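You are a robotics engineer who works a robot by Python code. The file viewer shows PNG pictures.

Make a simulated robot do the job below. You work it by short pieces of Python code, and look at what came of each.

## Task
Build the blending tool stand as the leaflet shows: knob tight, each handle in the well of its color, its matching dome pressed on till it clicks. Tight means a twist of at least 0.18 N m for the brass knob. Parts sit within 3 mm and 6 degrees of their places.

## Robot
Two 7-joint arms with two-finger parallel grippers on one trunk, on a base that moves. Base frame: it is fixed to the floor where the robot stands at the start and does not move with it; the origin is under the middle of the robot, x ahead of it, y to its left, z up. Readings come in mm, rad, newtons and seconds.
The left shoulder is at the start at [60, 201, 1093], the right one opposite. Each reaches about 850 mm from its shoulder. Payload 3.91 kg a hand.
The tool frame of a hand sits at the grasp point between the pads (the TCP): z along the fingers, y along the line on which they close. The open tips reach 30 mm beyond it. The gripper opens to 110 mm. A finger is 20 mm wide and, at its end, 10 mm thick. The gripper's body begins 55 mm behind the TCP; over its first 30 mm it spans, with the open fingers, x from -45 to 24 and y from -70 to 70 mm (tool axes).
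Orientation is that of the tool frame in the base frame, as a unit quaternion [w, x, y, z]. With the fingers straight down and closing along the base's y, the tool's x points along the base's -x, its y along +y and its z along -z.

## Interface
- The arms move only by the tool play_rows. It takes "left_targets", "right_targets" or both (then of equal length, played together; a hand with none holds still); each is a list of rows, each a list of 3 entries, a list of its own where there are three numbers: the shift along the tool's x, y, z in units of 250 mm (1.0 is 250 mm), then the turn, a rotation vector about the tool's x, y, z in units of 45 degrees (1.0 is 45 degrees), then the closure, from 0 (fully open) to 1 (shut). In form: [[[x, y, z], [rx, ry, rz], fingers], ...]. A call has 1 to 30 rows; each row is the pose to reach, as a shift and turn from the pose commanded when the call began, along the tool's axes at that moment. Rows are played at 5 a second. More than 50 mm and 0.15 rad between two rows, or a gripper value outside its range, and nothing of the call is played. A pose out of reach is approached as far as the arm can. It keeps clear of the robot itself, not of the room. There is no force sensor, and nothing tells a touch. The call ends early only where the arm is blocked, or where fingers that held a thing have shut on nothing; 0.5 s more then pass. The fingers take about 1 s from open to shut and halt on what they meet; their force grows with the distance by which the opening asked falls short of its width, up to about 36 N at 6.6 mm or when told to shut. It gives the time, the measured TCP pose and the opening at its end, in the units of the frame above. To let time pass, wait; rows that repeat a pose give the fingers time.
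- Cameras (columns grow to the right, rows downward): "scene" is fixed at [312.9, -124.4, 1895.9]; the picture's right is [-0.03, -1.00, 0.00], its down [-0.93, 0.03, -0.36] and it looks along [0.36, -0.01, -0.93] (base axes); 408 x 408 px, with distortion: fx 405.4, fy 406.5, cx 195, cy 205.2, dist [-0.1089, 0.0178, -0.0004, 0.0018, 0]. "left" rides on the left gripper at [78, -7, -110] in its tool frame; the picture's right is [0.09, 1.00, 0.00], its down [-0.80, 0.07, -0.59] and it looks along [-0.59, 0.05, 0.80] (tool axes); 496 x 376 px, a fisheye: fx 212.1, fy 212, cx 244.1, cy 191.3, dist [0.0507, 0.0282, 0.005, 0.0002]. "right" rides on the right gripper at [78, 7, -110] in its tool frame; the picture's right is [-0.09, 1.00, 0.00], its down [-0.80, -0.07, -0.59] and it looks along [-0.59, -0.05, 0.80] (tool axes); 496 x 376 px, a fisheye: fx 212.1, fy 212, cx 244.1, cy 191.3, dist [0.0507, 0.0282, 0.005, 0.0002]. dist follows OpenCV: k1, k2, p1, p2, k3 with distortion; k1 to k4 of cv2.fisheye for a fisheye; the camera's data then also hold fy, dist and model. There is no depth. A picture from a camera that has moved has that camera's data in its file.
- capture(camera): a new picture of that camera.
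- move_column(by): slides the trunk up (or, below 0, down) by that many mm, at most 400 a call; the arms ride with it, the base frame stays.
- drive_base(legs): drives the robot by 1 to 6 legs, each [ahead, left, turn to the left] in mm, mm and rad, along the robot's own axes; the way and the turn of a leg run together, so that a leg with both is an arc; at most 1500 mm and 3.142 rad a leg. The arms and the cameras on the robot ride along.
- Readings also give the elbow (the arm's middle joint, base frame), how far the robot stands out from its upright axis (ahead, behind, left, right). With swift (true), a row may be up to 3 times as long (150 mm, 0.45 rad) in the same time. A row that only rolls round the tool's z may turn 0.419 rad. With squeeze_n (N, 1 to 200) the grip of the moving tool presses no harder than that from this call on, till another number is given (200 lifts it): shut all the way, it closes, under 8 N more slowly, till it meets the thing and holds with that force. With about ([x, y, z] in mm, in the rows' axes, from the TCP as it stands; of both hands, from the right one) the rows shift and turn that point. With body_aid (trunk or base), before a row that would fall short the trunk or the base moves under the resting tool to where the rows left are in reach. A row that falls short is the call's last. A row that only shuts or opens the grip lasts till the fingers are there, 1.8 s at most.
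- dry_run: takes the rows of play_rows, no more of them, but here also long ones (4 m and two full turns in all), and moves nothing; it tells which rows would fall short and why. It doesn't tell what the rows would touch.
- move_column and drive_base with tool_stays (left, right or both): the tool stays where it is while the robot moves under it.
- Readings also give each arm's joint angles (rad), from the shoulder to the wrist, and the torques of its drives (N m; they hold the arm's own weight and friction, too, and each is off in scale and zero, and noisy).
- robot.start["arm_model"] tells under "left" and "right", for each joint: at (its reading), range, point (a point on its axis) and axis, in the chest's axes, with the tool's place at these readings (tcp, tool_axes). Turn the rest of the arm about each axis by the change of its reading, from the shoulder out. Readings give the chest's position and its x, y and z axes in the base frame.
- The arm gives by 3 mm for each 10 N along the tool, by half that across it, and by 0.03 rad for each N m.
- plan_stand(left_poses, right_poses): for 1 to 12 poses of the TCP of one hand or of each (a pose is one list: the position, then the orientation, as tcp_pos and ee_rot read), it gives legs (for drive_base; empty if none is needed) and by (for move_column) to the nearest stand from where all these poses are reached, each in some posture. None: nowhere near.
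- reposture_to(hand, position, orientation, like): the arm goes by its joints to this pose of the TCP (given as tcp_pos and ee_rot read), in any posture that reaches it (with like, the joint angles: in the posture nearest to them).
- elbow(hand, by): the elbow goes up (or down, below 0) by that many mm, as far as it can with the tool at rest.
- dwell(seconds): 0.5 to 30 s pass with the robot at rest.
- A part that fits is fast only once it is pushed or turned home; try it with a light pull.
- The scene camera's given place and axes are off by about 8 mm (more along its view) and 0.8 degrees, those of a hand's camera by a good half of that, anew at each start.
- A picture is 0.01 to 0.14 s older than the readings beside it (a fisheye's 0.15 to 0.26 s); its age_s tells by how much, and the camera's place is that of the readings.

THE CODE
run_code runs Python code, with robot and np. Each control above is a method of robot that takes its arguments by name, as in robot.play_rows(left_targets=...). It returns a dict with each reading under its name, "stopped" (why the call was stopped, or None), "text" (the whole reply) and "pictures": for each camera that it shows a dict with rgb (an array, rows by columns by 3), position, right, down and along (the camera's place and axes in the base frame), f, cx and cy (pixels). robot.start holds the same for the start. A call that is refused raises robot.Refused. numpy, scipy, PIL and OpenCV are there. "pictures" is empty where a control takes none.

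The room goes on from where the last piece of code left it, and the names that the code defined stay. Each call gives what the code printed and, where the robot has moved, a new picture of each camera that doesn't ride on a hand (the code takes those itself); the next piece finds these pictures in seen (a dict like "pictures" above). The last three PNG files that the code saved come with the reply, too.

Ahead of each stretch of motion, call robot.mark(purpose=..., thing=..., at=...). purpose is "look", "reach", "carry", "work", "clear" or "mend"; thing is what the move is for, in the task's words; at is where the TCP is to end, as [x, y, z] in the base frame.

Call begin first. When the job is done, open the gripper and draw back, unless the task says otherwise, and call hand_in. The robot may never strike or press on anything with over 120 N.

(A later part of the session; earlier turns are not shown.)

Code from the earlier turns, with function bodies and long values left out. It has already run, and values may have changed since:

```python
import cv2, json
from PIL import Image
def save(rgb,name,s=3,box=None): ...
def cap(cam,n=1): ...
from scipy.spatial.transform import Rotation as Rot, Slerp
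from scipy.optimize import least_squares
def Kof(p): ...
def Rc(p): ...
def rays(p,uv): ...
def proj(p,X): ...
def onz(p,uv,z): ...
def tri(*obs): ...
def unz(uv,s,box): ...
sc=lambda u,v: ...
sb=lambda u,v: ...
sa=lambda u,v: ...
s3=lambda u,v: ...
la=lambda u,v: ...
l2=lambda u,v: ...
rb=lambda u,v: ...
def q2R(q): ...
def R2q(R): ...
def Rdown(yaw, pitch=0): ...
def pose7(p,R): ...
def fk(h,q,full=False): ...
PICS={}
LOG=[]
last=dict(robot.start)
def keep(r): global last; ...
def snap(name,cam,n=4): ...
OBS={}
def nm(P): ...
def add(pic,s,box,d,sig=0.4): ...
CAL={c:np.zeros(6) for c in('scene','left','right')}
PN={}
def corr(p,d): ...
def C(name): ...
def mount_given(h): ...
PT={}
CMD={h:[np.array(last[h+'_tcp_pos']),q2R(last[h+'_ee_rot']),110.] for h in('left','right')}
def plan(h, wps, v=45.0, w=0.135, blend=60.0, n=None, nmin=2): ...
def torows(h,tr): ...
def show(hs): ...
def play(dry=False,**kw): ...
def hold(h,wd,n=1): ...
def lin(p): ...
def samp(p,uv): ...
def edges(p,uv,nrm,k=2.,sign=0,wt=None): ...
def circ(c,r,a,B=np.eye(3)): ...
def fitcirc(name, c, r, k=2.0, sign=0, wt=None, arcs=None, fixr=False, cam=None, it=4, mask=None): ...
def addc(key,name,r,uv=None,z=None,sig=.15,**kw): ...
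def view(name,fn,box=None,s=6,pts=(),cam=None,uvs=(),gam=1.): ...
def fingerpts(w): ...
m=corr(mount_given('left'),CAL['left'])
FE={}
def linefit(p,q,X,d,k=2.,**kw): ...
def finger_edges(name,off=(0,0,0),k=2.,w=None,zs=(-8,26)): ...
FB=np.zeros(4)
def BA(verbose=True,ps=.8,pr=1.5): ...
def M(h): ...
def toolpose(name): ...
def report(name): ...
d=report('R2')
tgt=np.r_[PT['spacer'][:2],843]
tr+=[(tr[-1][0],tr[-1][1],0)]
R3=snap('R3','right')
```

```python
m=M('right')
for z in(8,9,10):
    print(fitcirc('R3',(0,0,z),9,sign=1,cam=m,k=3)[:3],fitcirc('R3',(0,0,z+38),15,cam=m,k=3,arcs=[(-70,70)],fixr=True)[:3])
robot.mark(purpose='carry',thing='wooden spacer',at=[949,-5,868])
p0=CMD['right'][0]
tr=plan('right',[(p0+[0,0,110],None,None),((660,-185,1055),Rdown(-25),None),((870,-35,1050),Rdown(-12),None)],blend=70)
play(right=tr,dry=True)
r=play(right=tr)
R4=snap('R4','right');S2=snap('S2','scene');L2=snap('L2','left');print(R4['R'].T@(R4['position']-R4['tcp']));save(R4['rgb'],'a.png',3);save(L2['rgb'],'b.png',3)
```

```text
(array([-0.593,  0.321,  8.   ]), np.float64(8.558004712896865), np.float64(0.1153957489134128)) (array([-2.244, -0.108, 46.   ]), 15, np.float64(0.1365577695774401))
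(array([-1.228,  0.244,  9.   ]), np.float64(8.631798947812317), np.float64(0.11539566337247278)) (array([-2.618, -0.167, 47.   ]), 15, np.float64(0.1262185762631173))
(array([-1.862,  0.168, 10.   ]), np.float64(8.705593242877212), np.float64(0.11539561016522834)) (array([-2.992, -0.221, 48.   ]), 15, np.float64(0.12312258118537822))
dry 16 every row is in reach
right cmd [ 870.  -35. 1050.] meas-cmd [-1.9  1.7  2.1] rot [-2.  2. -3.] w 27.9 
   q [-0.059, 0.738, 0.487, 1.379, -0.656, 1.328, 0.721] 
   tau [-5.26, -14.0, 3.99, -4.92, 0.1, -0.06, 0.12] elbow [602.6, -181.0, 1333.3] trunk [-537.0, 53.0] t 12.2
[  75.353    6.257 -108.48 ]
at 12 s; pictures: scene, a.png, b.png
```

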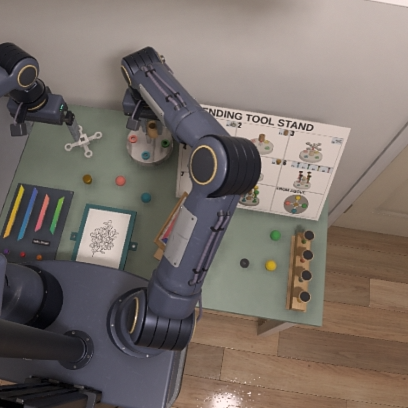

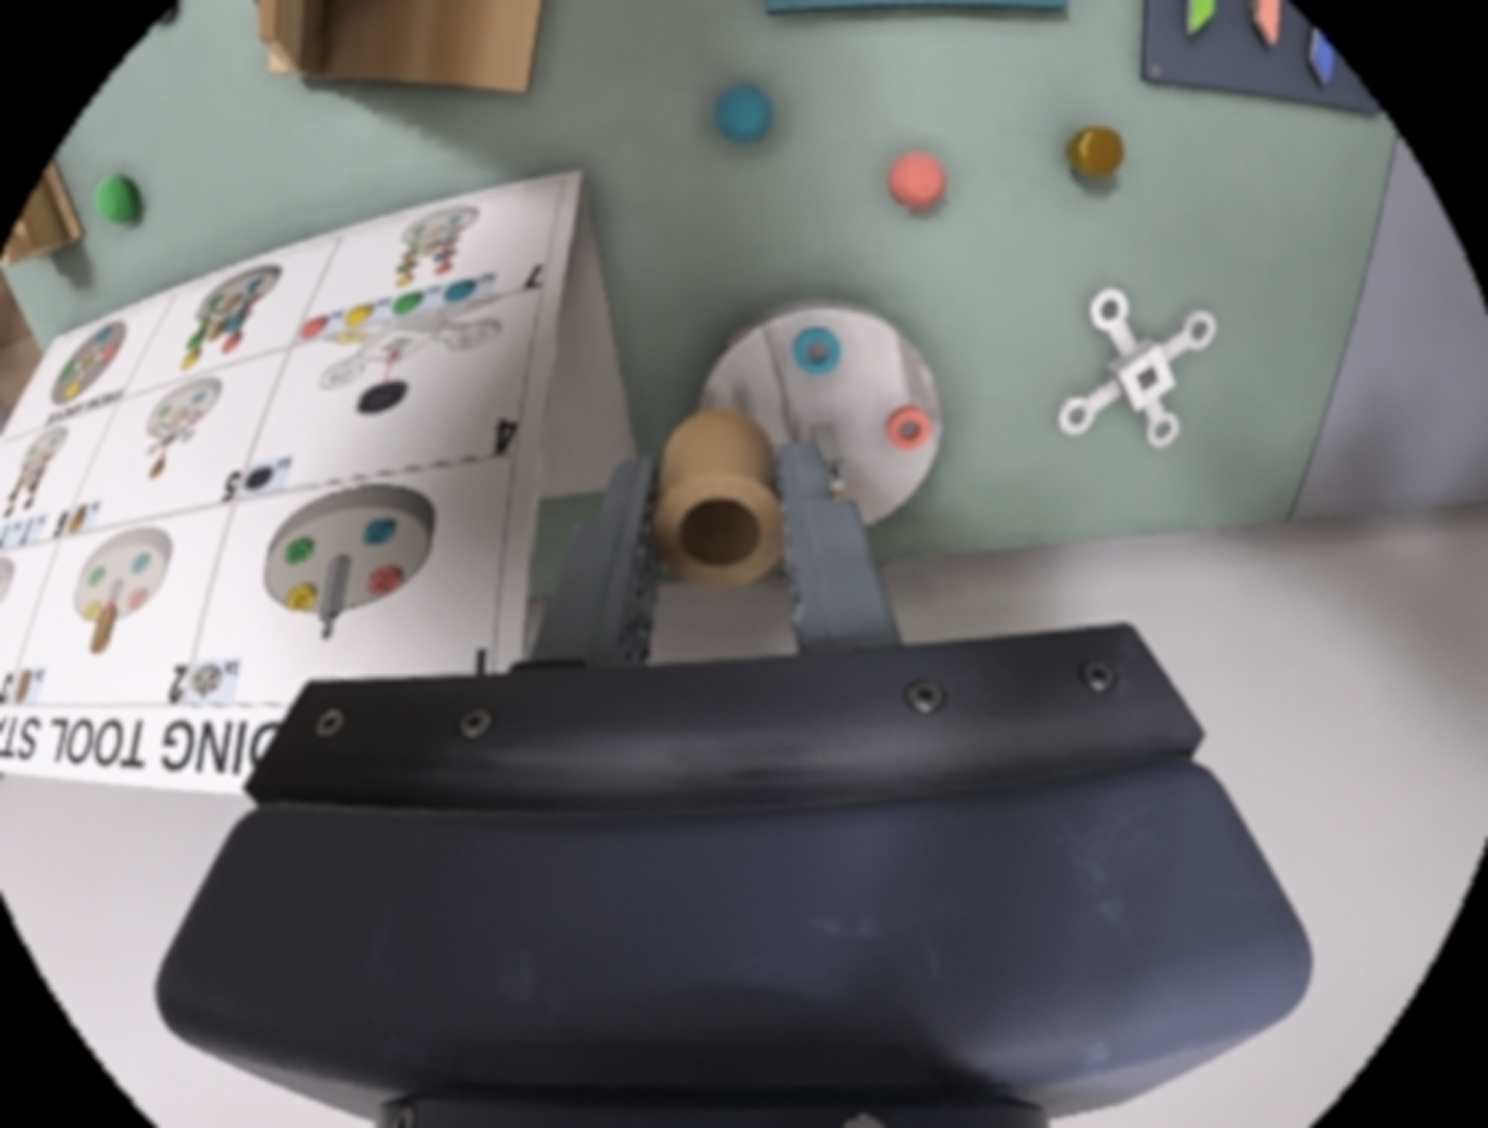

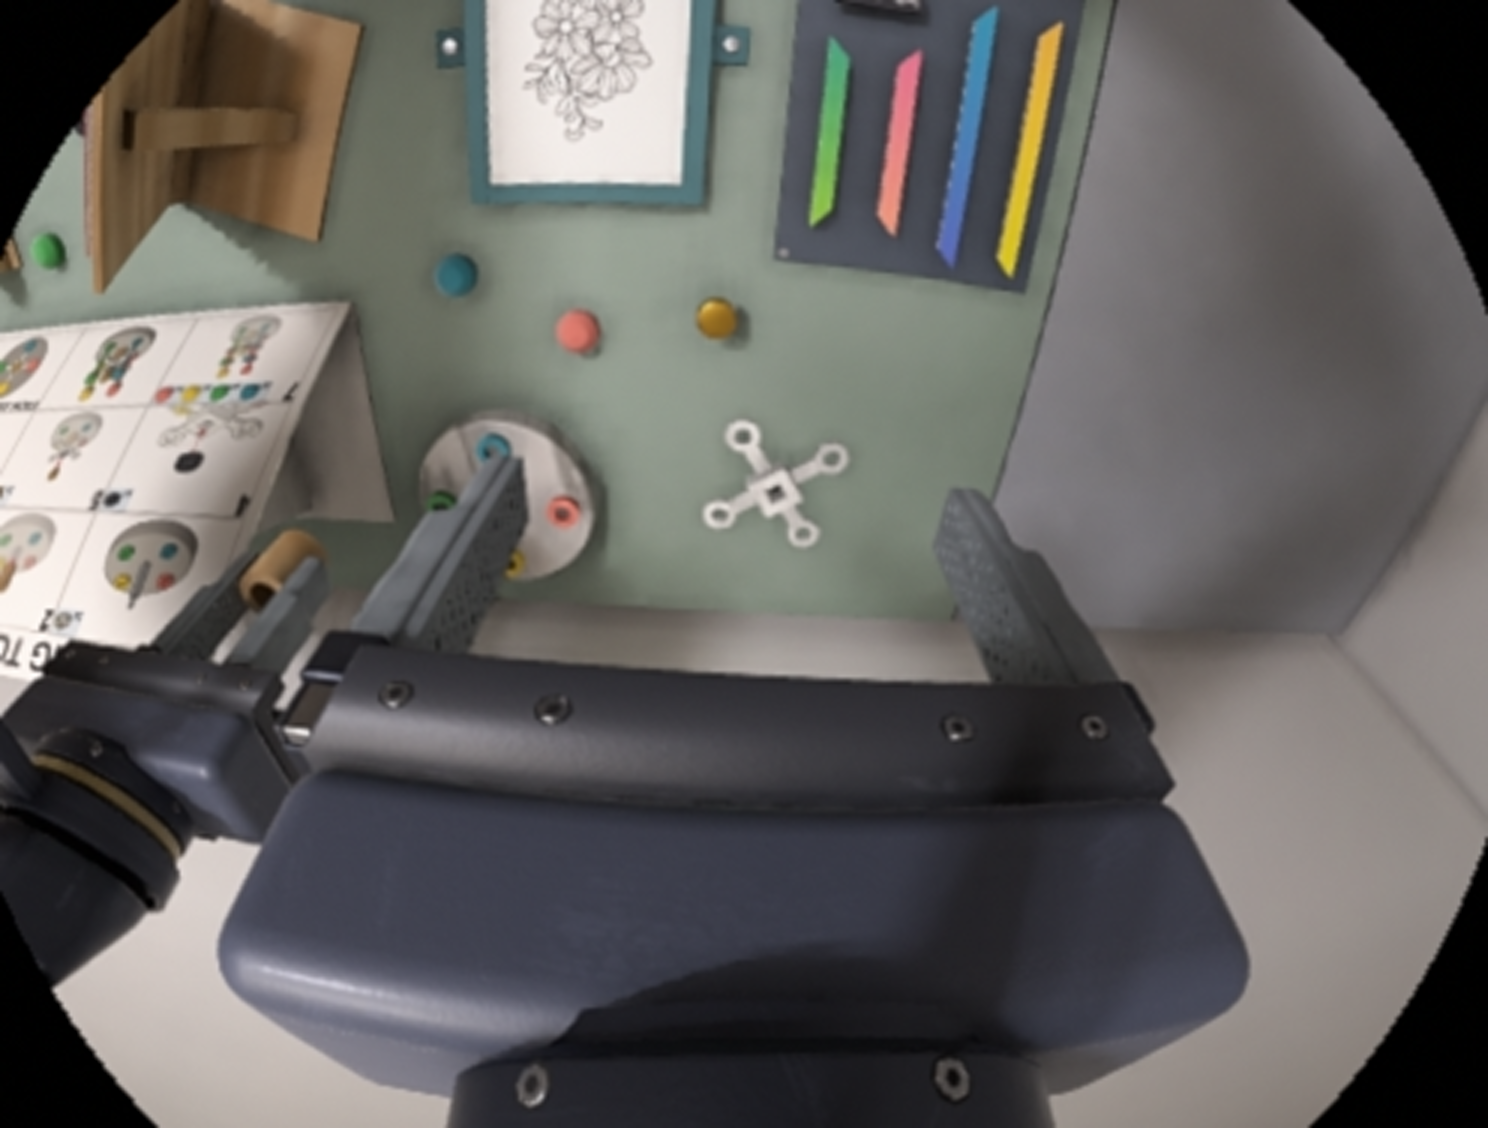

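```python
add('R4',3,(0,0),dict(bdome=(744,114),rdome=(917,180),knob=(1101,152),rivet=(1156,70),gdome=(117,199,.6),wb=(817,351),wr=(908,428),c3=(1109,309),c4=(1199,329),c1=(1162,428),c2=(1076,416),cross=(1147,377),leafBL=(582,171,.7),fw=(382,396),f1b=(380,531),f1g=(299,550),f7g=(407,302),fy=(73,388),fr=(107,351),fg=(70,369),fb=(105,334)),.4)
tr=plan('right',[((940,-6,1035),None,None),((948,-4,1000),Rdown(-12),None)],blend=40,v=35)
r=play(right=tr)
R5=snap('R5','right');L3=snap('L3','left');print(R5['R'].T@(R5['position']-R5['tcp']));save(R5['rgb'],'a.png',3);view('R5','b.png',(180,35,310,200),8)
```

```text
right cmd [ 948.   -4. 1000.] meas-cmd [-1.3  1.5  0.2] rot [-2.  2. -3.] w 27.9 
   q [-0.148, 1.037, 0.454, 1.021, -0.724, 1.368, 0.677] 
   tau [-6.58, -16.89, 3.9, -4.88, 0.16, 0.07, 0.05] elbow [670.1, -140.7, 1267.7] trunk [-537.0, 53.0] t 14.0
[  74.68     8.344 -109.386]
at 14 s; pictures: scene, a.png, b.png
```

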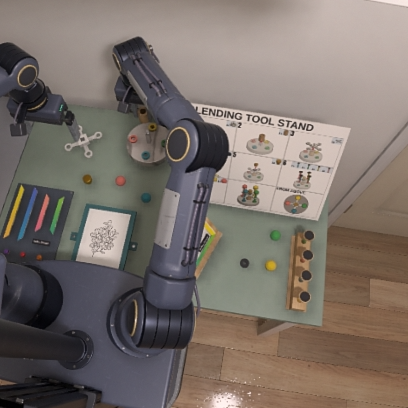

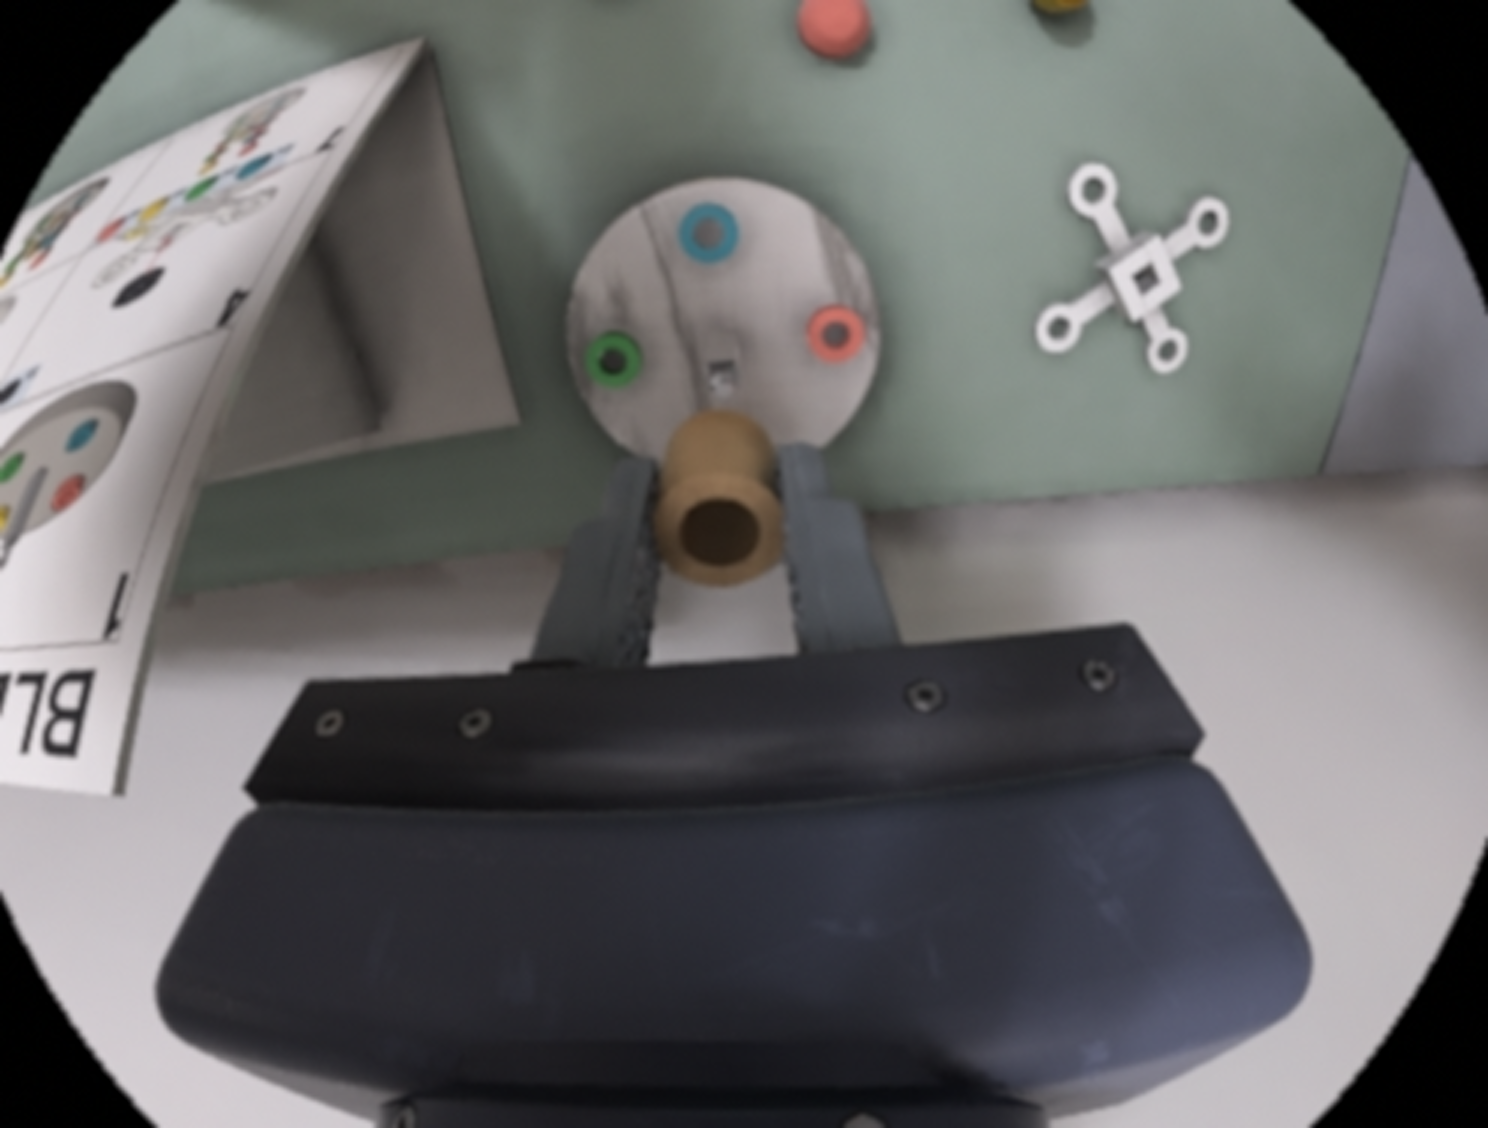

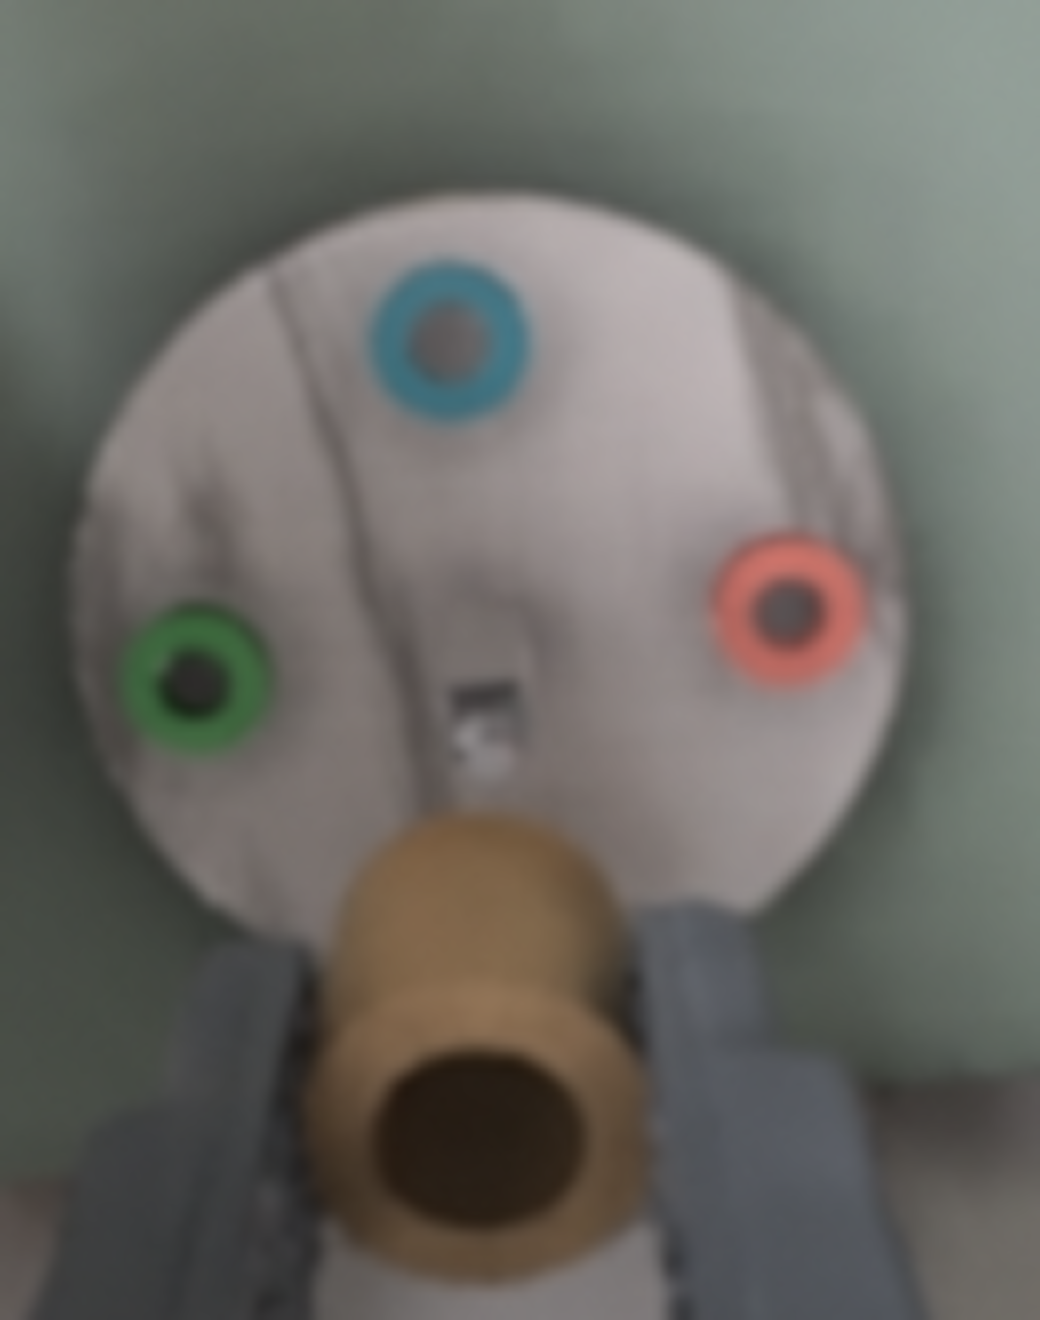

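```python
add('R5',8,(180,35),dict(wb=(449,341),wr=(788,611),wg=(196,680),stud=(487,754,.5)),.2)
add('R5',3,(0,0),dict(c3=(1093,189),c4=(1209,221),c1=(1167,350),c2=(1057,328),cross=(1145,277),leafBL=(427,37,.8),fw=(139,286),f1b=(82,434),f7g=(201,189),leafTL=(114,796,1.5)),.4)
WT={'wb':[1,-.3,-.7],'wr':[-1,.5,.5],'wg':[.5,-1,.5],'wy':[-.5,-.5,1]}
BA(False)
for k,ns in dict(wb=['S0','R1','R4','R5'],wr=['S0','L1','R4','R5'],wg=['S0','R5']).items():
    for n_ in ns: addc(k,n_,12.5,wt=WT[k],k=1.5)
PT['wy']=onz(C('S0'),OBS['wy']['S0'][0],PT['wr'][2]);addc('wy','S0',12.5,wt=WT['wy'],k=1.5)
cc=PT['cross']
for k in('c1','c2','c3','c4'):
    a0=np.degrees(np.arctan2(*(PT[k]-cc)[1::-1]))
    for n_ in('S0','L1','R4','R5'): addc(k,n_,6,sign=1,k=1.2,sig=.2)
BA(['wr','wb','wg','stud','cross','c1','c2','c3','c4','leafTL','leafBL','spacer','corner','yh','gh'])
for n_ in('R2','R4','R5'): report(n_)
print(onz(C('S0'),OBS['wy']['S0'][0],PT['wr'][2]))
print('back edge',onz(C('R5'),unz([(560,546),(1000,502),(1320,474)],3,(0,0)),797))
```

```text
L0 rms 0.22 [0.2 0.1 0.  0.7 0.5 0.4] []
L1 rms 0.17 [-0.3  0.2 -0.6 -0.7 -1.   0.8] []
R0 rms 0.19 [ 0.6 -0.6 -0.3  0.5  1.   0.9] []
R1 rms 0.19 [ 0.  -0.4  0.1  0.   0.6 -0.5] []
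R2 rms 0.26 [-0.1  1.2  2.  -0.6 -0.5 -0.4] []
R4 rms 0.15 [ 0.3 -0.3 -0.5  0.3 -0.6 -0.5] []
R5 rms 0.19 [-0.   0.2  0.3  0.1 -0.1 -1.3] []
S0 rms 0.16  []
fingers left 89 0.22
fingers right 129 0.38
scene [ 0.1 -4.9 -6.3  6.   2.6 -9.2] sd [2.5 3.1 1.2 2.9 2.2 1.1]
left [-1.4  1.2 -3.3  6.8 -0.5  7.5] sd [0.3 0.5 0.5 2.4 1.8 0.9]
right [2.  1.  2.  3.3 4.9 6.2] sd [0.3 0.5 0.4 2.2 1.6 0.8]
FB [-0.373  0.111 -0.234 -0.465] [array([  80.348,   -7.794, -112.872]), array([  73.145,    9.059, -108.169])]
wb S0 [902.6   6.1 828.3] r 13.38 rms 0.13 72
wb R1 [902.6   5.8 828.3] r 12.57 rms 0.4 72
wb R4 [903.    5.6 828.3] r 12.43 rms 0.13 72
wb R5 [902.9   5.6 828.3] r 12.23 rms 0.06 72
wr S0 [960.7  46.2 828.7] r 13.6 rms 0.13 72
wr L1 [961.2  45.3 828.7] r 13.04 rms 0.17 72
wr R4 [961.2  45.7 828.7] r 12.95 rms 0.16 72
wr R5 [961.1  45.7 828.7] r 12.76 rms 0.12 72
wg S0 [942.1 -52.5 829.1] r 13.42 rms 0.14 72
wg R5 [942.5 -53.  829.1] r 12.56 rms 0.14 72
wy S0 [1000.6  -12.5  828.7] r 13.67 rms 0.17 72
c1 S0 [1018.9  227.9  802. ] r 5.91 rms 0.08 72
c1 L1 [1018.7  227.7  802. ] r 5.94 rms 0.16 72
c1 R4 [1019.2  228.4  802. ] r 5.86 rms 0.08 72
c1 R5 [1019.1  228.3  802. ] r 5.88 rms 0.07 72
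c2 S0 [992.8 162.5 802.3] r 6.25 rms 0.08 72
c2 L1 [993.6 162.  802.3] r 5.91 rms 0.15 72
c2 R4 [993.5 162.3 802.3] r 5.81 rms 0.05 72
c2 R5 [993.2 162.3 802.3] r 5.82 rms 0.11 72
c3 S0 [927.3 187.8 802.2] r 6.11 rms 0.05 72
c3 L1 [927.8 187.6 802.2] r 6.09 rms 0.11 72
c3 R4 [927.6 188.  802.2] r 5.83 rms 0.05 72
c3 R5 [927.6 188.2 802.2] r 6.06 rms 0.06 72
c4 S0 [952.9 253.7 802.4] r 6.55 rms 0.07 72
c4 L1 [953.1 253.5 802.4] r 5.98 rms 0.15 72
c4 R4 [952.9 253.9 802.4] r 5.84 rms 0.08 72
c4 R5 [953.2 253.9 802.4] r 5.99 rms 0.07 72
L0 rms 0.22 [0.2 0.1 0.1 0.6 0.4 0.5] []
L1 rms 0.17 [-0.3  0.2 -0.6 -0.6 -0.9  0.6] []
R0 rms 0.18 [ 0.6 -0.5 -0.3  0.4  1.   1. ] []
R1 rms 0.19 [-0.1 -0.4  0.  -0.3  0.8 -0.2] []
R2 rms 0.27 [-0.   1.3  2.  -0.6 -0.5 -0.4] []
R4 rms 0.13 [ 0.4 -0.3 -0.5  0.5 -0.8 -0.8] []
R5 rms 0.16 [-0.1  0.1  0.3  0.3 -0.  -1.6] []
S0 rms 0.15  []
fingers left 89 0.22
fingers right 129 0.38
scene [-0.5 -3.8 -6.4  7.1  3.2 -9. ] sd [2.5 3.  1.2 2.7 2.2 1.1]
left [-1.4  1.2 -3.3  6.7 -0.5  7.5] sd [0.3 0.5 0.5 2.4 1.8 0.9]
right [2.  1.  2.  3.4 5.1 6.2] sd [0.3 0.4 0.4 2.2 1.5 0.8]
FB [-0.372  0.111 -0.233 -0.466] [array([  80.366,   -7.792, -112.856]), array([  73.139,    9.035, -108.182])]
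wr [960.7  45.7 829.6]; wb [902.7   5.7 828.7]; wg [942.3 -52.8 829.6]; stud [952.6  -3.6 883.1]; cross [971.7 207.4 814.3]; c1 [1018.4  227.7  802.9]; c2 [992.8 162.  803.2]; c3 [927.3 187.6 803. ]; c4 [952.8 253.5 802.8]; leafTL [ 923.7 -111.4 1063.2]; leafBL [775.9 -83.  803.9]; spacer [ 474.5 -294.9  834.4]; corner [ 398.5 -470.6  796.3]; yh [ 464.4 -407.4  890.3]; gh [ 623.5 -437.2  890.5]; 
R2 est [ 473.8 -297.1  904.6] est-read [ 2.1 -0.1 -0.8] [ 1. -2. -1.] est-cmd [-0.2 -0.1 -0.4] [2. 2. 5.]
R4 est [ 867.4  -33.8 1051.7] est-read [-0.7 -0.5 -0.4] [-2.  1.  1.] est-cmd [-2.6  1.2  1.7] [-4.  3. -2.]
R5 est [ 947.5   -1.7 1000.1] est-read [ 0.8  0.8 -0.1] [ 0.  2. -0.] est-cmd [-0.5  2.3  0.1] [-2.  5. -3.]
[1000.411  -12.783  829.632]
back edge [[1043.622 -136.023  797.   ]
 [1092.181  121.971  797.   ]
 [1135.6    367.781  797.   ]]
at 14 s; pictures: none, as the robot has not moved
```

```python
AX=(PT['wr']+PT['wg'])[:2]/2; YAW=-10.7
def Rz(d): return Rot.from_euler('z',d,degrees=True).as_matrix()
def square(c,z,a,yaw,n=6):
    t=np.linspace(-1,1,n);P=np.concatenate([np.c_[t,t*0+s,t*0] for s in(-1,1)]+[np.c_[t*0+s,t,t*0] for s in(-1,1)])*a/2
    return P@Rz(yaw).T+np.r_[c[:2],z]
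def around(name,X,r=20,cam=None):
    u=proj(C(name) if cam is None else cam,X)[0].round().astype(int);H,W=PICS[name]['rgb'].shape[:2]
    x=int(np.clip(u[0]-r,0,W-2*r));y=int(np.clip(u[1]-r,0,H-2*r));return (x,y,x+2*r,y+2*r)
def multi(items,fn,size=480,cols=3,**kw):
    ims=[]
    for it in items:
        name,X,r,pts=it[:4];cam=it[4] if len(it)>4 else None
        view(name,'/tmp/_t.jpg'.replace('.jpg','.bmp'),around(name,X,r,cam),size/(2*r),pts,cam=cam,**kw);ims.append(cv2.resize(np.array(Image.open('/tmp/_t.bmp')),(size,size)))
    while len(ims)%cols: ims.append(ims[0]*0)
    Image.fromarray(np.vstack([np.hstack(ims[i:i+cols]) for i in range(0,len(ims),cols)])).save(fn)
A12=np.radians(np.arange(0,360,30.))
pm=[square(AX,821,12,YAW,2),square(AX,872,12,YAW,2),circ(np.r_[AX,885],3,A12)]
multi([(n_,np.r_[AX,858],r_,p_) for p_ in([],pm) for n_,r_ in(('S0',12),('R1',16),('R5',20))],'a.png')
for n_ in('S0','L1','R4','R5'):
    for z in(818,822): print(n_,fitcirc(n_,np.r_[AX,z],70,sign=-1,k=2,arcs=[(50,250)])[:3])
m=M('right')
print(fitcirc('R5',(0,0,9),9,sign=1,cam=m,k=3)[:3],fitcirc('R5',(-2,0,46),15,cam=m,k=2,arcs=[(-70,70)],fixr=True)[:3])
```

```text
S0 (array([953.627,  -3.218, 818.   ]), np.float64(71.29609952472155), np.float64(0.18133599499528738))
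S0 (array([951.27 ,  -3.663, 822.   ]), np.float64(71.03330389580012), np.float64(0.18133585225968155))
L1 (array([953.696,  -6.061, 818.   ]), np.float64(72.13987139984356), np.float64(0.16113553570289219))
L1 (array([951.643,  -4.131, 822.   ]), np.float64(71.46111278500463), np.float64(0.16113555422687167))
R4 (array([953.211,  -3.412, 818.   ]), np.float64(71.99951185418689), np.float64(0.29987492850838954))
R4 (array([951.397,  -3.48 , 822.   ]), np.float64(71.15717456779846), np.float64(0.29988284136643495))
R5 (array([952.351,  -4.165, 818.   ]), np.float64(72.54164805511954), np.float64(0.3540874882538807))
R5 (array([951.333,  -3.794, 822.   ]), np.float64(71.54305355469164), np.float64(0.3540863571716069))
(array([-1.059,  0.037,  9.   ]), np.float64(8.75460121641316), np.float64(0.08589017983905979)) (array([-1.849, -0.347, 46.   ]), 15, np.float64(0.16283711578786927))
at 14 s; pictures: a.png
```

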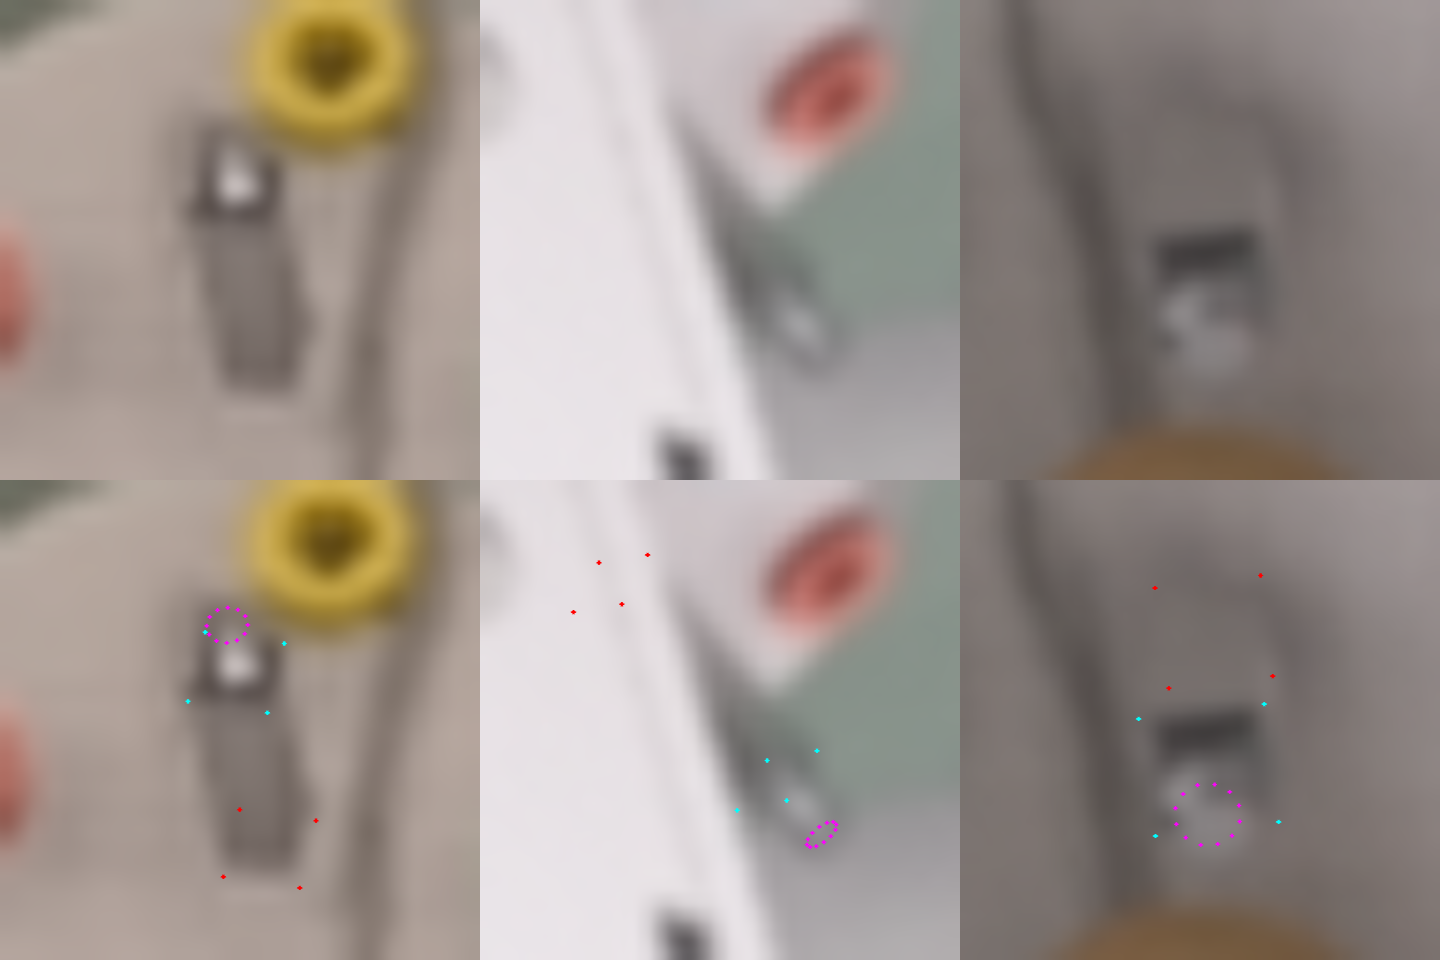

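```python
def aim(name,a,X,Rdes):
    p=PICS[name];t,R=toolpose(name);d=t-p['cmd'][0];dR=R@p['cmd'][1].T
    return np.array(X,float)-Rdes@np.array(a,float)-d, dR.T@Rdes
def held(name,a):
    t,R=toolpose(name);return t+R@np.array(a,float)
def locate(name,ps=1.,pr=1.5,quiet=False):
    ks=[k for k in OBS if name in OBS[k] and k in PT];p=PICS[name];sc_=np.array([1,1,1,1e-3,1e-3,1e-3])
    X=np.array([PT[k] for k in ks]);U=np.array([OBS[k][name][0] for k in ks]);S=np.array([OBS[k][name][1] for k in ks])
    s=least_squares(lambda x:np.r_[((proj(corr(p,CAL[p['cam']]+x*sc_),X)-U)/S[:,None]).ravel(),x/([ps]*3+[pr]*3)],np.zeros(6),loss='soft_l1',f_scale=1.5)
    PN[name]=s.x*sc_
    if not quiet: print('loc',name,s.x.round(1),dict(zip(ks,(proj(C(name),X)-U).round(1).tolist())))
    return report(name)
aS=(-1.5,-0.1,47)
p,R=aim('R5',aS,np.r_[AX,877],Rdown(-12))
r=play(right=plan('right',[(p+[0,0,30],R,None),(p,R,None)],v=25,blend=15))
R6=snap('R6','right');L4=snap('L4','left')
for k in('wb','wr','wg'): addc(k,'R6',12.5,wt=WT[k],k=3)
locate('R6');print(held('R6',aS),AX)
save(R6['rgb'],'a.png',3);save(L4['rgb'],'b.png',3)
```

```text
right cmd [950.5  -5.5 923.9] meas-cmd [-0.5  0.9 -1.4] rot [-2. -1.  2.] w 27.9 
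   q [-0.113, 1.129, 0.403, 1.082, -0.759, 1.203, 0.693] 
   tau [-6.76, -17.24, 3.88, -4.48, 0.11, 0.0, 0.07] elbow [688.8, -140.6, 1242.6] trunk [-537.0, 53.0] t 15.7
wb R6 [902.2   4.3 828.7] r 12.4 rms 0.06 72
wr R6 [960.2  44.5 829.6] r 12.88 rms 0.26 72
wg R6 [942.  -54.4 829.6] r 12.71 rms 0.22 72
loc R6 [ 1.3 -0.2  0.7  0.   0.4  0.8] {'wr': [-0.0, 0.1], 'wg': [0.0, -0.1], 'wb': [-0.0, 0.0]}
R6 est [949.2  -3.9 922.8] est-read [-0.8  0.7  0.3] [-1.  1. -0.] est-cmd [-1.4  1.6 -1.1] [-3. -0.  2.]
[950.849  -4.334 875.843] [951.488  -3.552]
at 16 s; pictures: scene, a.png, b.png
```

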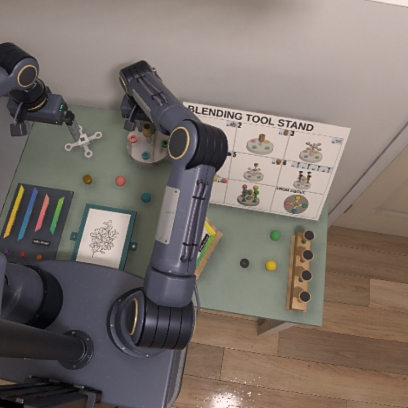

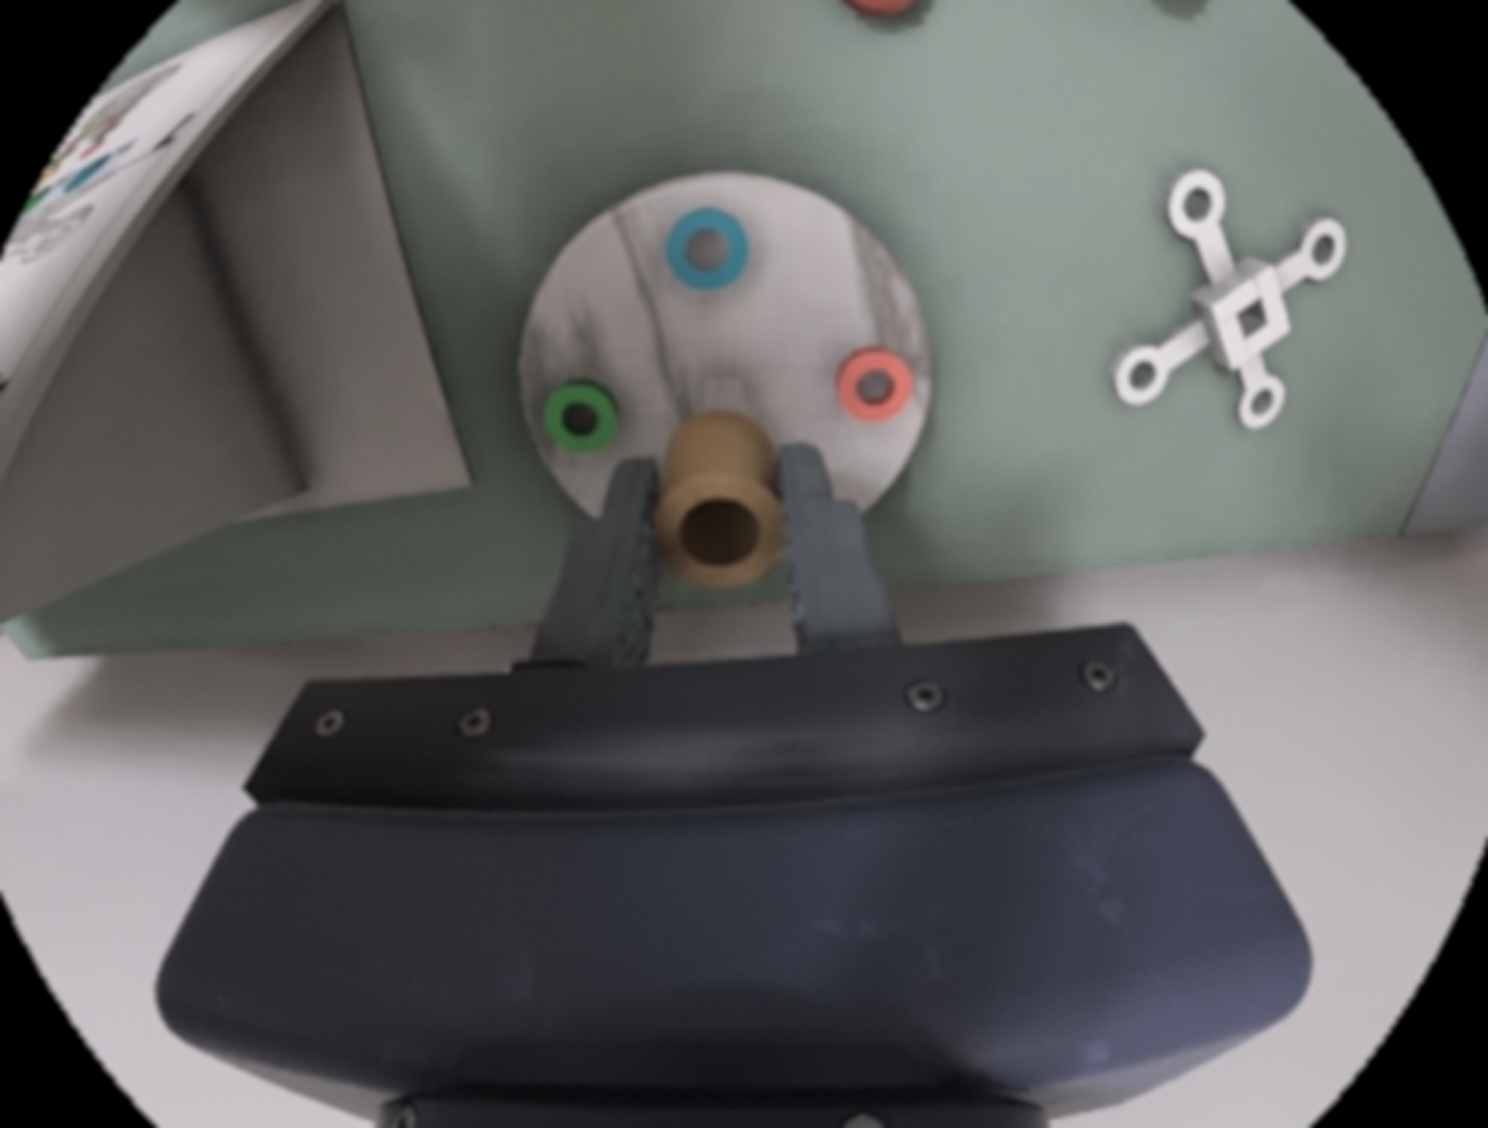

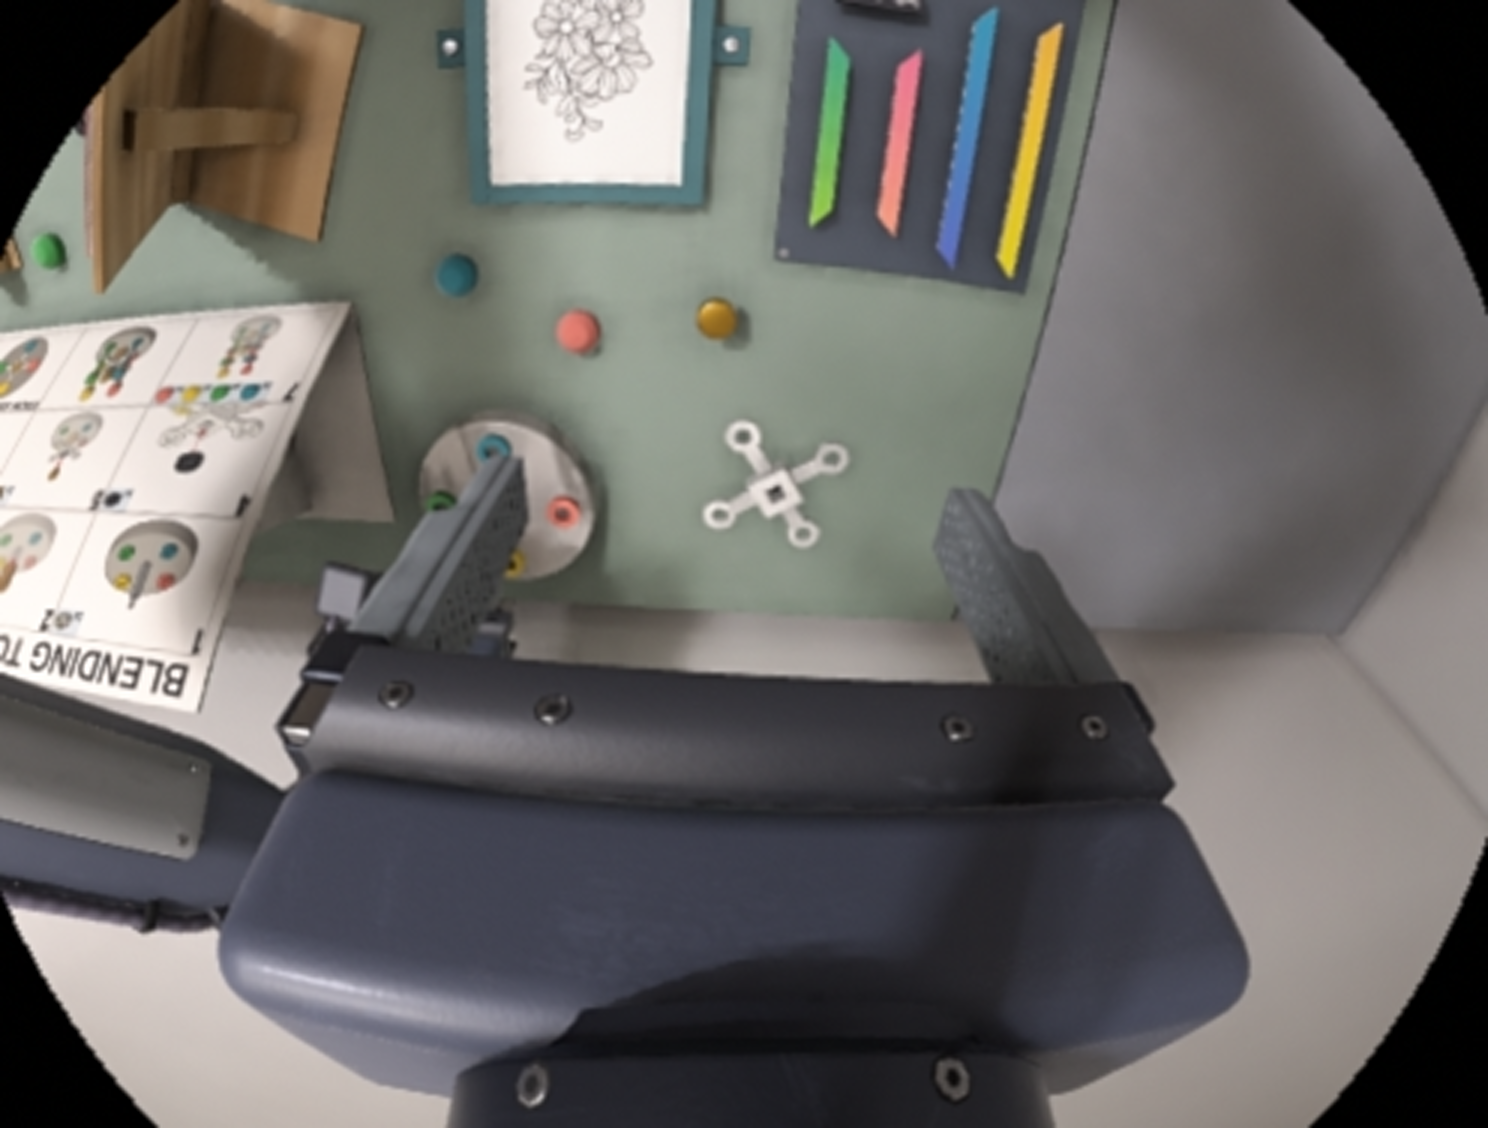

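```python
def jac(h,q):
    P,RR,pts,axs=fk(h,q,True);Rch=np.array(last['chest axes']).T
    return np.r_[Rch@np.cross(axs,(P-pts)/1000).T,Rch@axs.T]
def greg(h,q):
    P,RR,pts,axs=fk(h,q,True);g=np.array([0,0,9.81]);cols=[]
    for X,j in((pts[3],3),(pts[5],5),(P,7),(P+RR[:,0]*100,7)):
        cols.append([axs[i]@np.cross((X-pts[i])/1000,g) if i<j else 0 for i in range(7)])
    return np.array(cols).T
FREE={'left':[],'right':[]}
def free(h,r=None):
    r=r or last;FREE[h].append((np.array(r[h+'_joint angles']),np.array(r[h+'_joint torques'])))
for r_ in [robot.start]+LOG:
    if 'right_joint angles' in r_: free('right',r_)
free('left',robot.start)
def gmass():
    A=np.vstack([greg(h,q) for h in FREE for q,t in FREE[h]]);b=np.concatenate([t for h in FREE for q,t in FREE[h]])
    return np.linalg.lstsq(A,b,rcond=None)[0]
GM=gmass();print(GM);print(np.array([t-greg('right',q)@GM for q,t in FREE['right']]).round(2))
def force(h):
    q0,t0=FREE[h][-1];q=np.array(last[h+'_joint angles']);t=np.array(last[h+'_joint torques'])
    d=(t-greg(h,q)@GM)-(t0-greg(h,q0)@GM);W=1/np.array([.3,.4,.2,.2,.1,.1,.1])
    F=-np.linalg.lstsq(jac(h,q)[:3].T*W[:,None],d*W,rcond=None)[0];print('force on tool',F.round(1),'dtau',d.round(2));return F
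p,R=aim('R6',aS,np.r_[AX,856],Rdown(-12))
r=play(right=plan('right',[(p+[0,0,17],R,None),(p,R,None)],v=[3,7],blend=1));force('right')
R7=snap('R7','right')
for k in('wb','wr','wg'): addc(k,'R7',12.5,wt=WT[k],k=3)
locate('R7');print(held('R7',aS),AX);print(fitcirc('R7',(0,0,9),9,sign=1,cam=m,k=3)[:3])
save(R7['rgb'],'a.png',3)
```

```text
[2.209 1.539 0.642 0.067]
[[-0.27  0.59  0.04  0.15  0.11 -0.04  0.06]
 [-0.4   0.74  0.08  0.01  0.08 -0.    0.07]
 [ 0.01 -0.1  -0.07  0.24  0.17 -0.11  0.02]
 [-0.73  0.45 -0.33  0.39  0.09  0.01  0.09]
 [-0.15  0.09  0.02  0.33  0.06 -0.11  0.12]
 [-0.48  0.19  0.1   0.14  0.12  0.02  0.05]
 [-0.53  0.15 -0.    0.18  0.08 -0.04  0.07]]
right cmd [951.4  -4.8 904.1] meas-cmd [-1.4  0.4  0.7] rot [-6. -6. -1.] w 27.9 
   q [-0.11, 1.162, 0.387, 1.082, -0.766, 1.169, 0.703] 
   tau [-6.83, -17.33, 3.95, -4.62, 0.13, 0.06, 0.05] elbow [692.9, -139.7, 1231.4] trunk [-537.0, 53.0] t 17.3
force on tool [ 0.1  0.  -0.5] dtau [-0.03  0.02  0.1  -0.24  0.02  0.06 -0.02]
wb R7 [901.7   4.4 828.7] r 12.45 rms 0.08 72
wr R7 [959.7  44.6 829.6] r 12.85 rms 0.25 72
wg R7 [941.6 -54.2 829.6] r 12.7 rms 0.16 72
loc R7 [ 1.3  0.2  0.9 -0.1  0.   1.5] {'wr': [-0.0, 0.1], 'wg': [-0.0, -0.1], 'wb': [0.0, 0.0]}
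R7 est [950.   -2.9 903.5] est-read [-0.   1.5 -1.3] [1. 2. 0.] est-cmd [-1.4  1.8 -0.6] [-5. -5. -1.]
[951.607  -3.432 856.481] [951.488  -3.552]
(array([-1.05,  0.04,  9.  ]), np.float64(8.696397386748663), np.float64(0.11299890872648463))
at 17 s; pictures: scene, a.png
```

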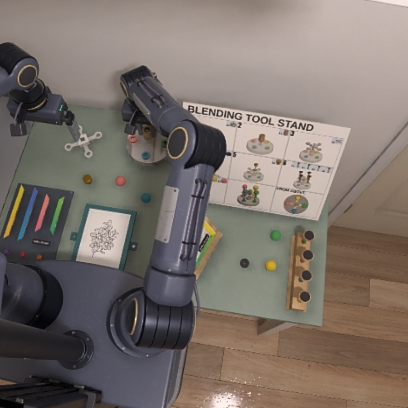

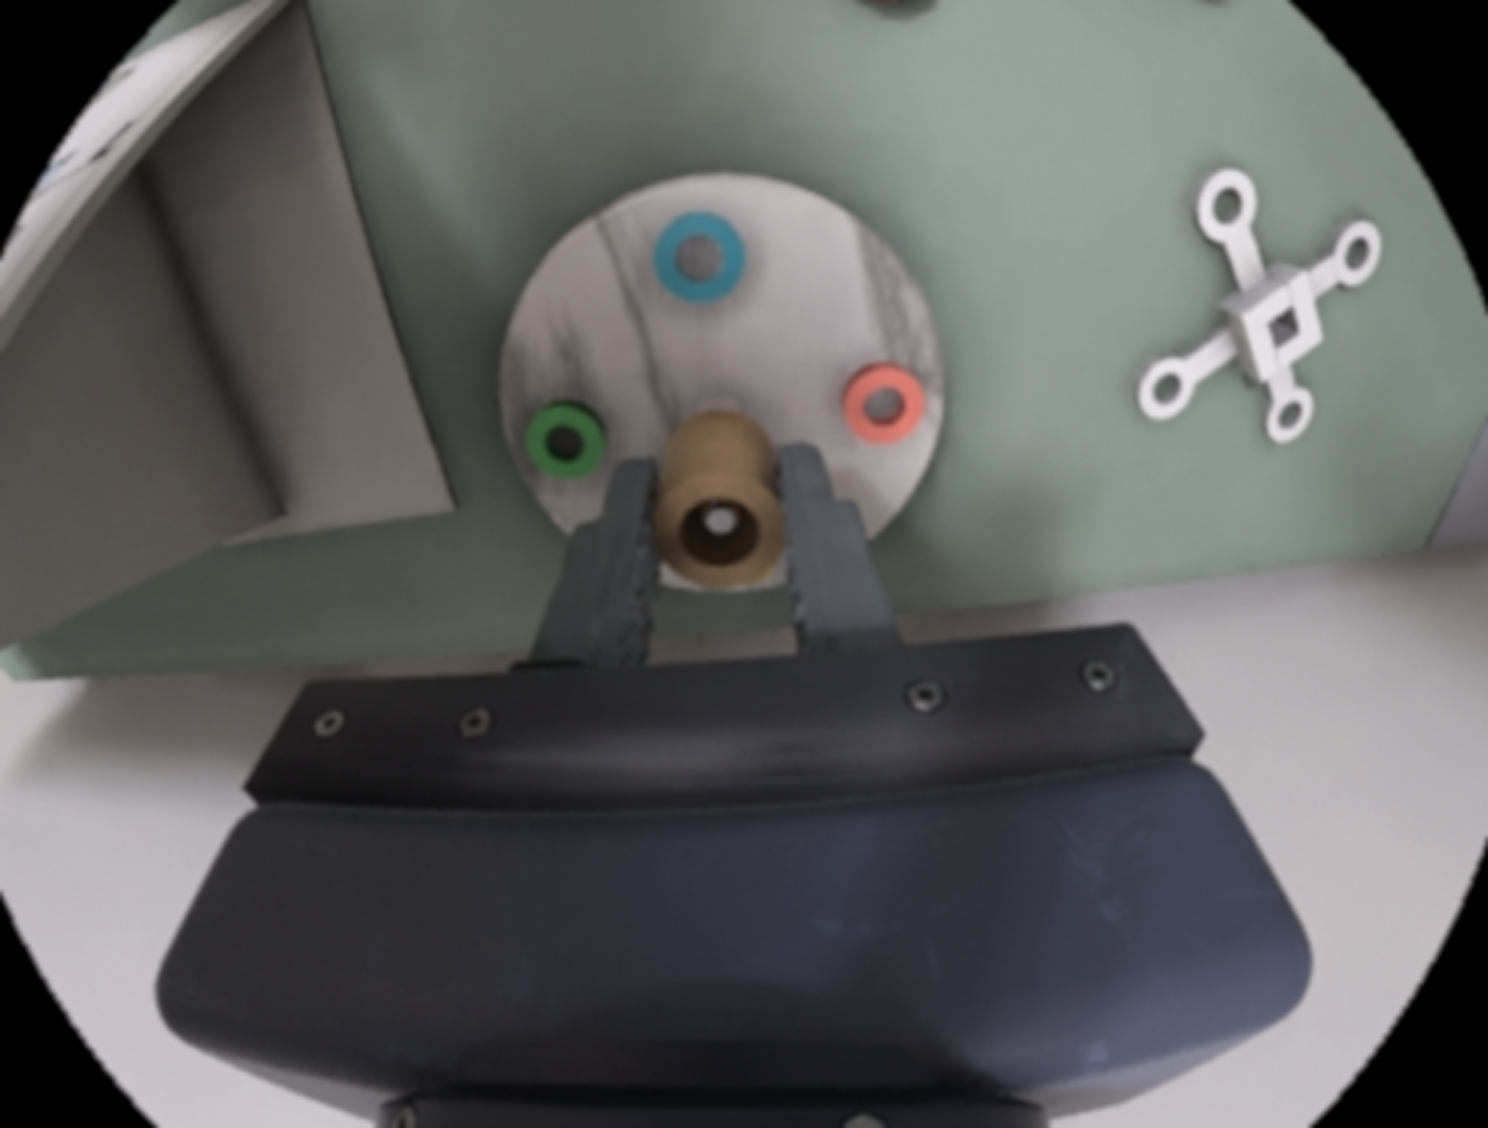

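```python
free('right')
p,R=aim('R7',aS,np.r_[AX,821],Rdown(-12))
r=play(right=plan('right',[(p,R,None)],v=12));force('right')
R8=snap('R8','right')
for k in('wb','wr','wg'): addc(k,'R8',12.5,wt=WT[k],k=3)
locate('R8');print(held('R8',aS),AX);print(fitcirc('R8',(0,0,9),15,cam=m,k=2,arcs=[(-70,70),(110,250)])[:3])
save(R8['rgb'],'a.png',3)
```

```text
right cmd [951.5  -5.  868.6] meas-cmd [-1.7  1.8  1.4] rot [-6. -0. -6.] w 27.9 
   q [-0.087, 1.225, 0.393, 1.068, -0.801, 1.133, 0.712] 
   tau [-6.12, -15.44, 3.48, -4.08, 0.03, -0.26, 0.05] elbow [702.4, -137.3, 1211.0] trunk [-537.0, 53.0] t 18.5
force on tool [-1.7 -0.3  4.5] dtau [ 0.79  2.07 -0.53  0.27 -0.11 -0.33 -0.  ]
wb R8 [902.9   5.  828.7] r 12.51 rms 0.11 72
wr R8 [961.   45.2 829.6] r 12.86 rms 0.46 66
wg R8 [942.8 -53.6 829.6] r 12.68 rms 0.14 72
loc R8 [ 0.5 -0.5  0.2  0.2 -0.2  1.4] {'wr': [-0.0, 0.1], 'wg': [-0.0, -0.1], 'wb': [0.0, 0.0]}
R8 est [949.8  -3.4 870.4] est-read [ 0.  -0.2  0.4] [1. 0. 1.] est-cmd [-1.7  1.5  1.8] [-5.  0. -5.]
[951.037  -3.851 823.359] [951.488  -3.552]
(array([-1.02 ,  0.161,  9.   ]), np.float64(14.802496744446714), np.float64(0.739752083743495))
at 19 s; pictures: scene, a.png
```

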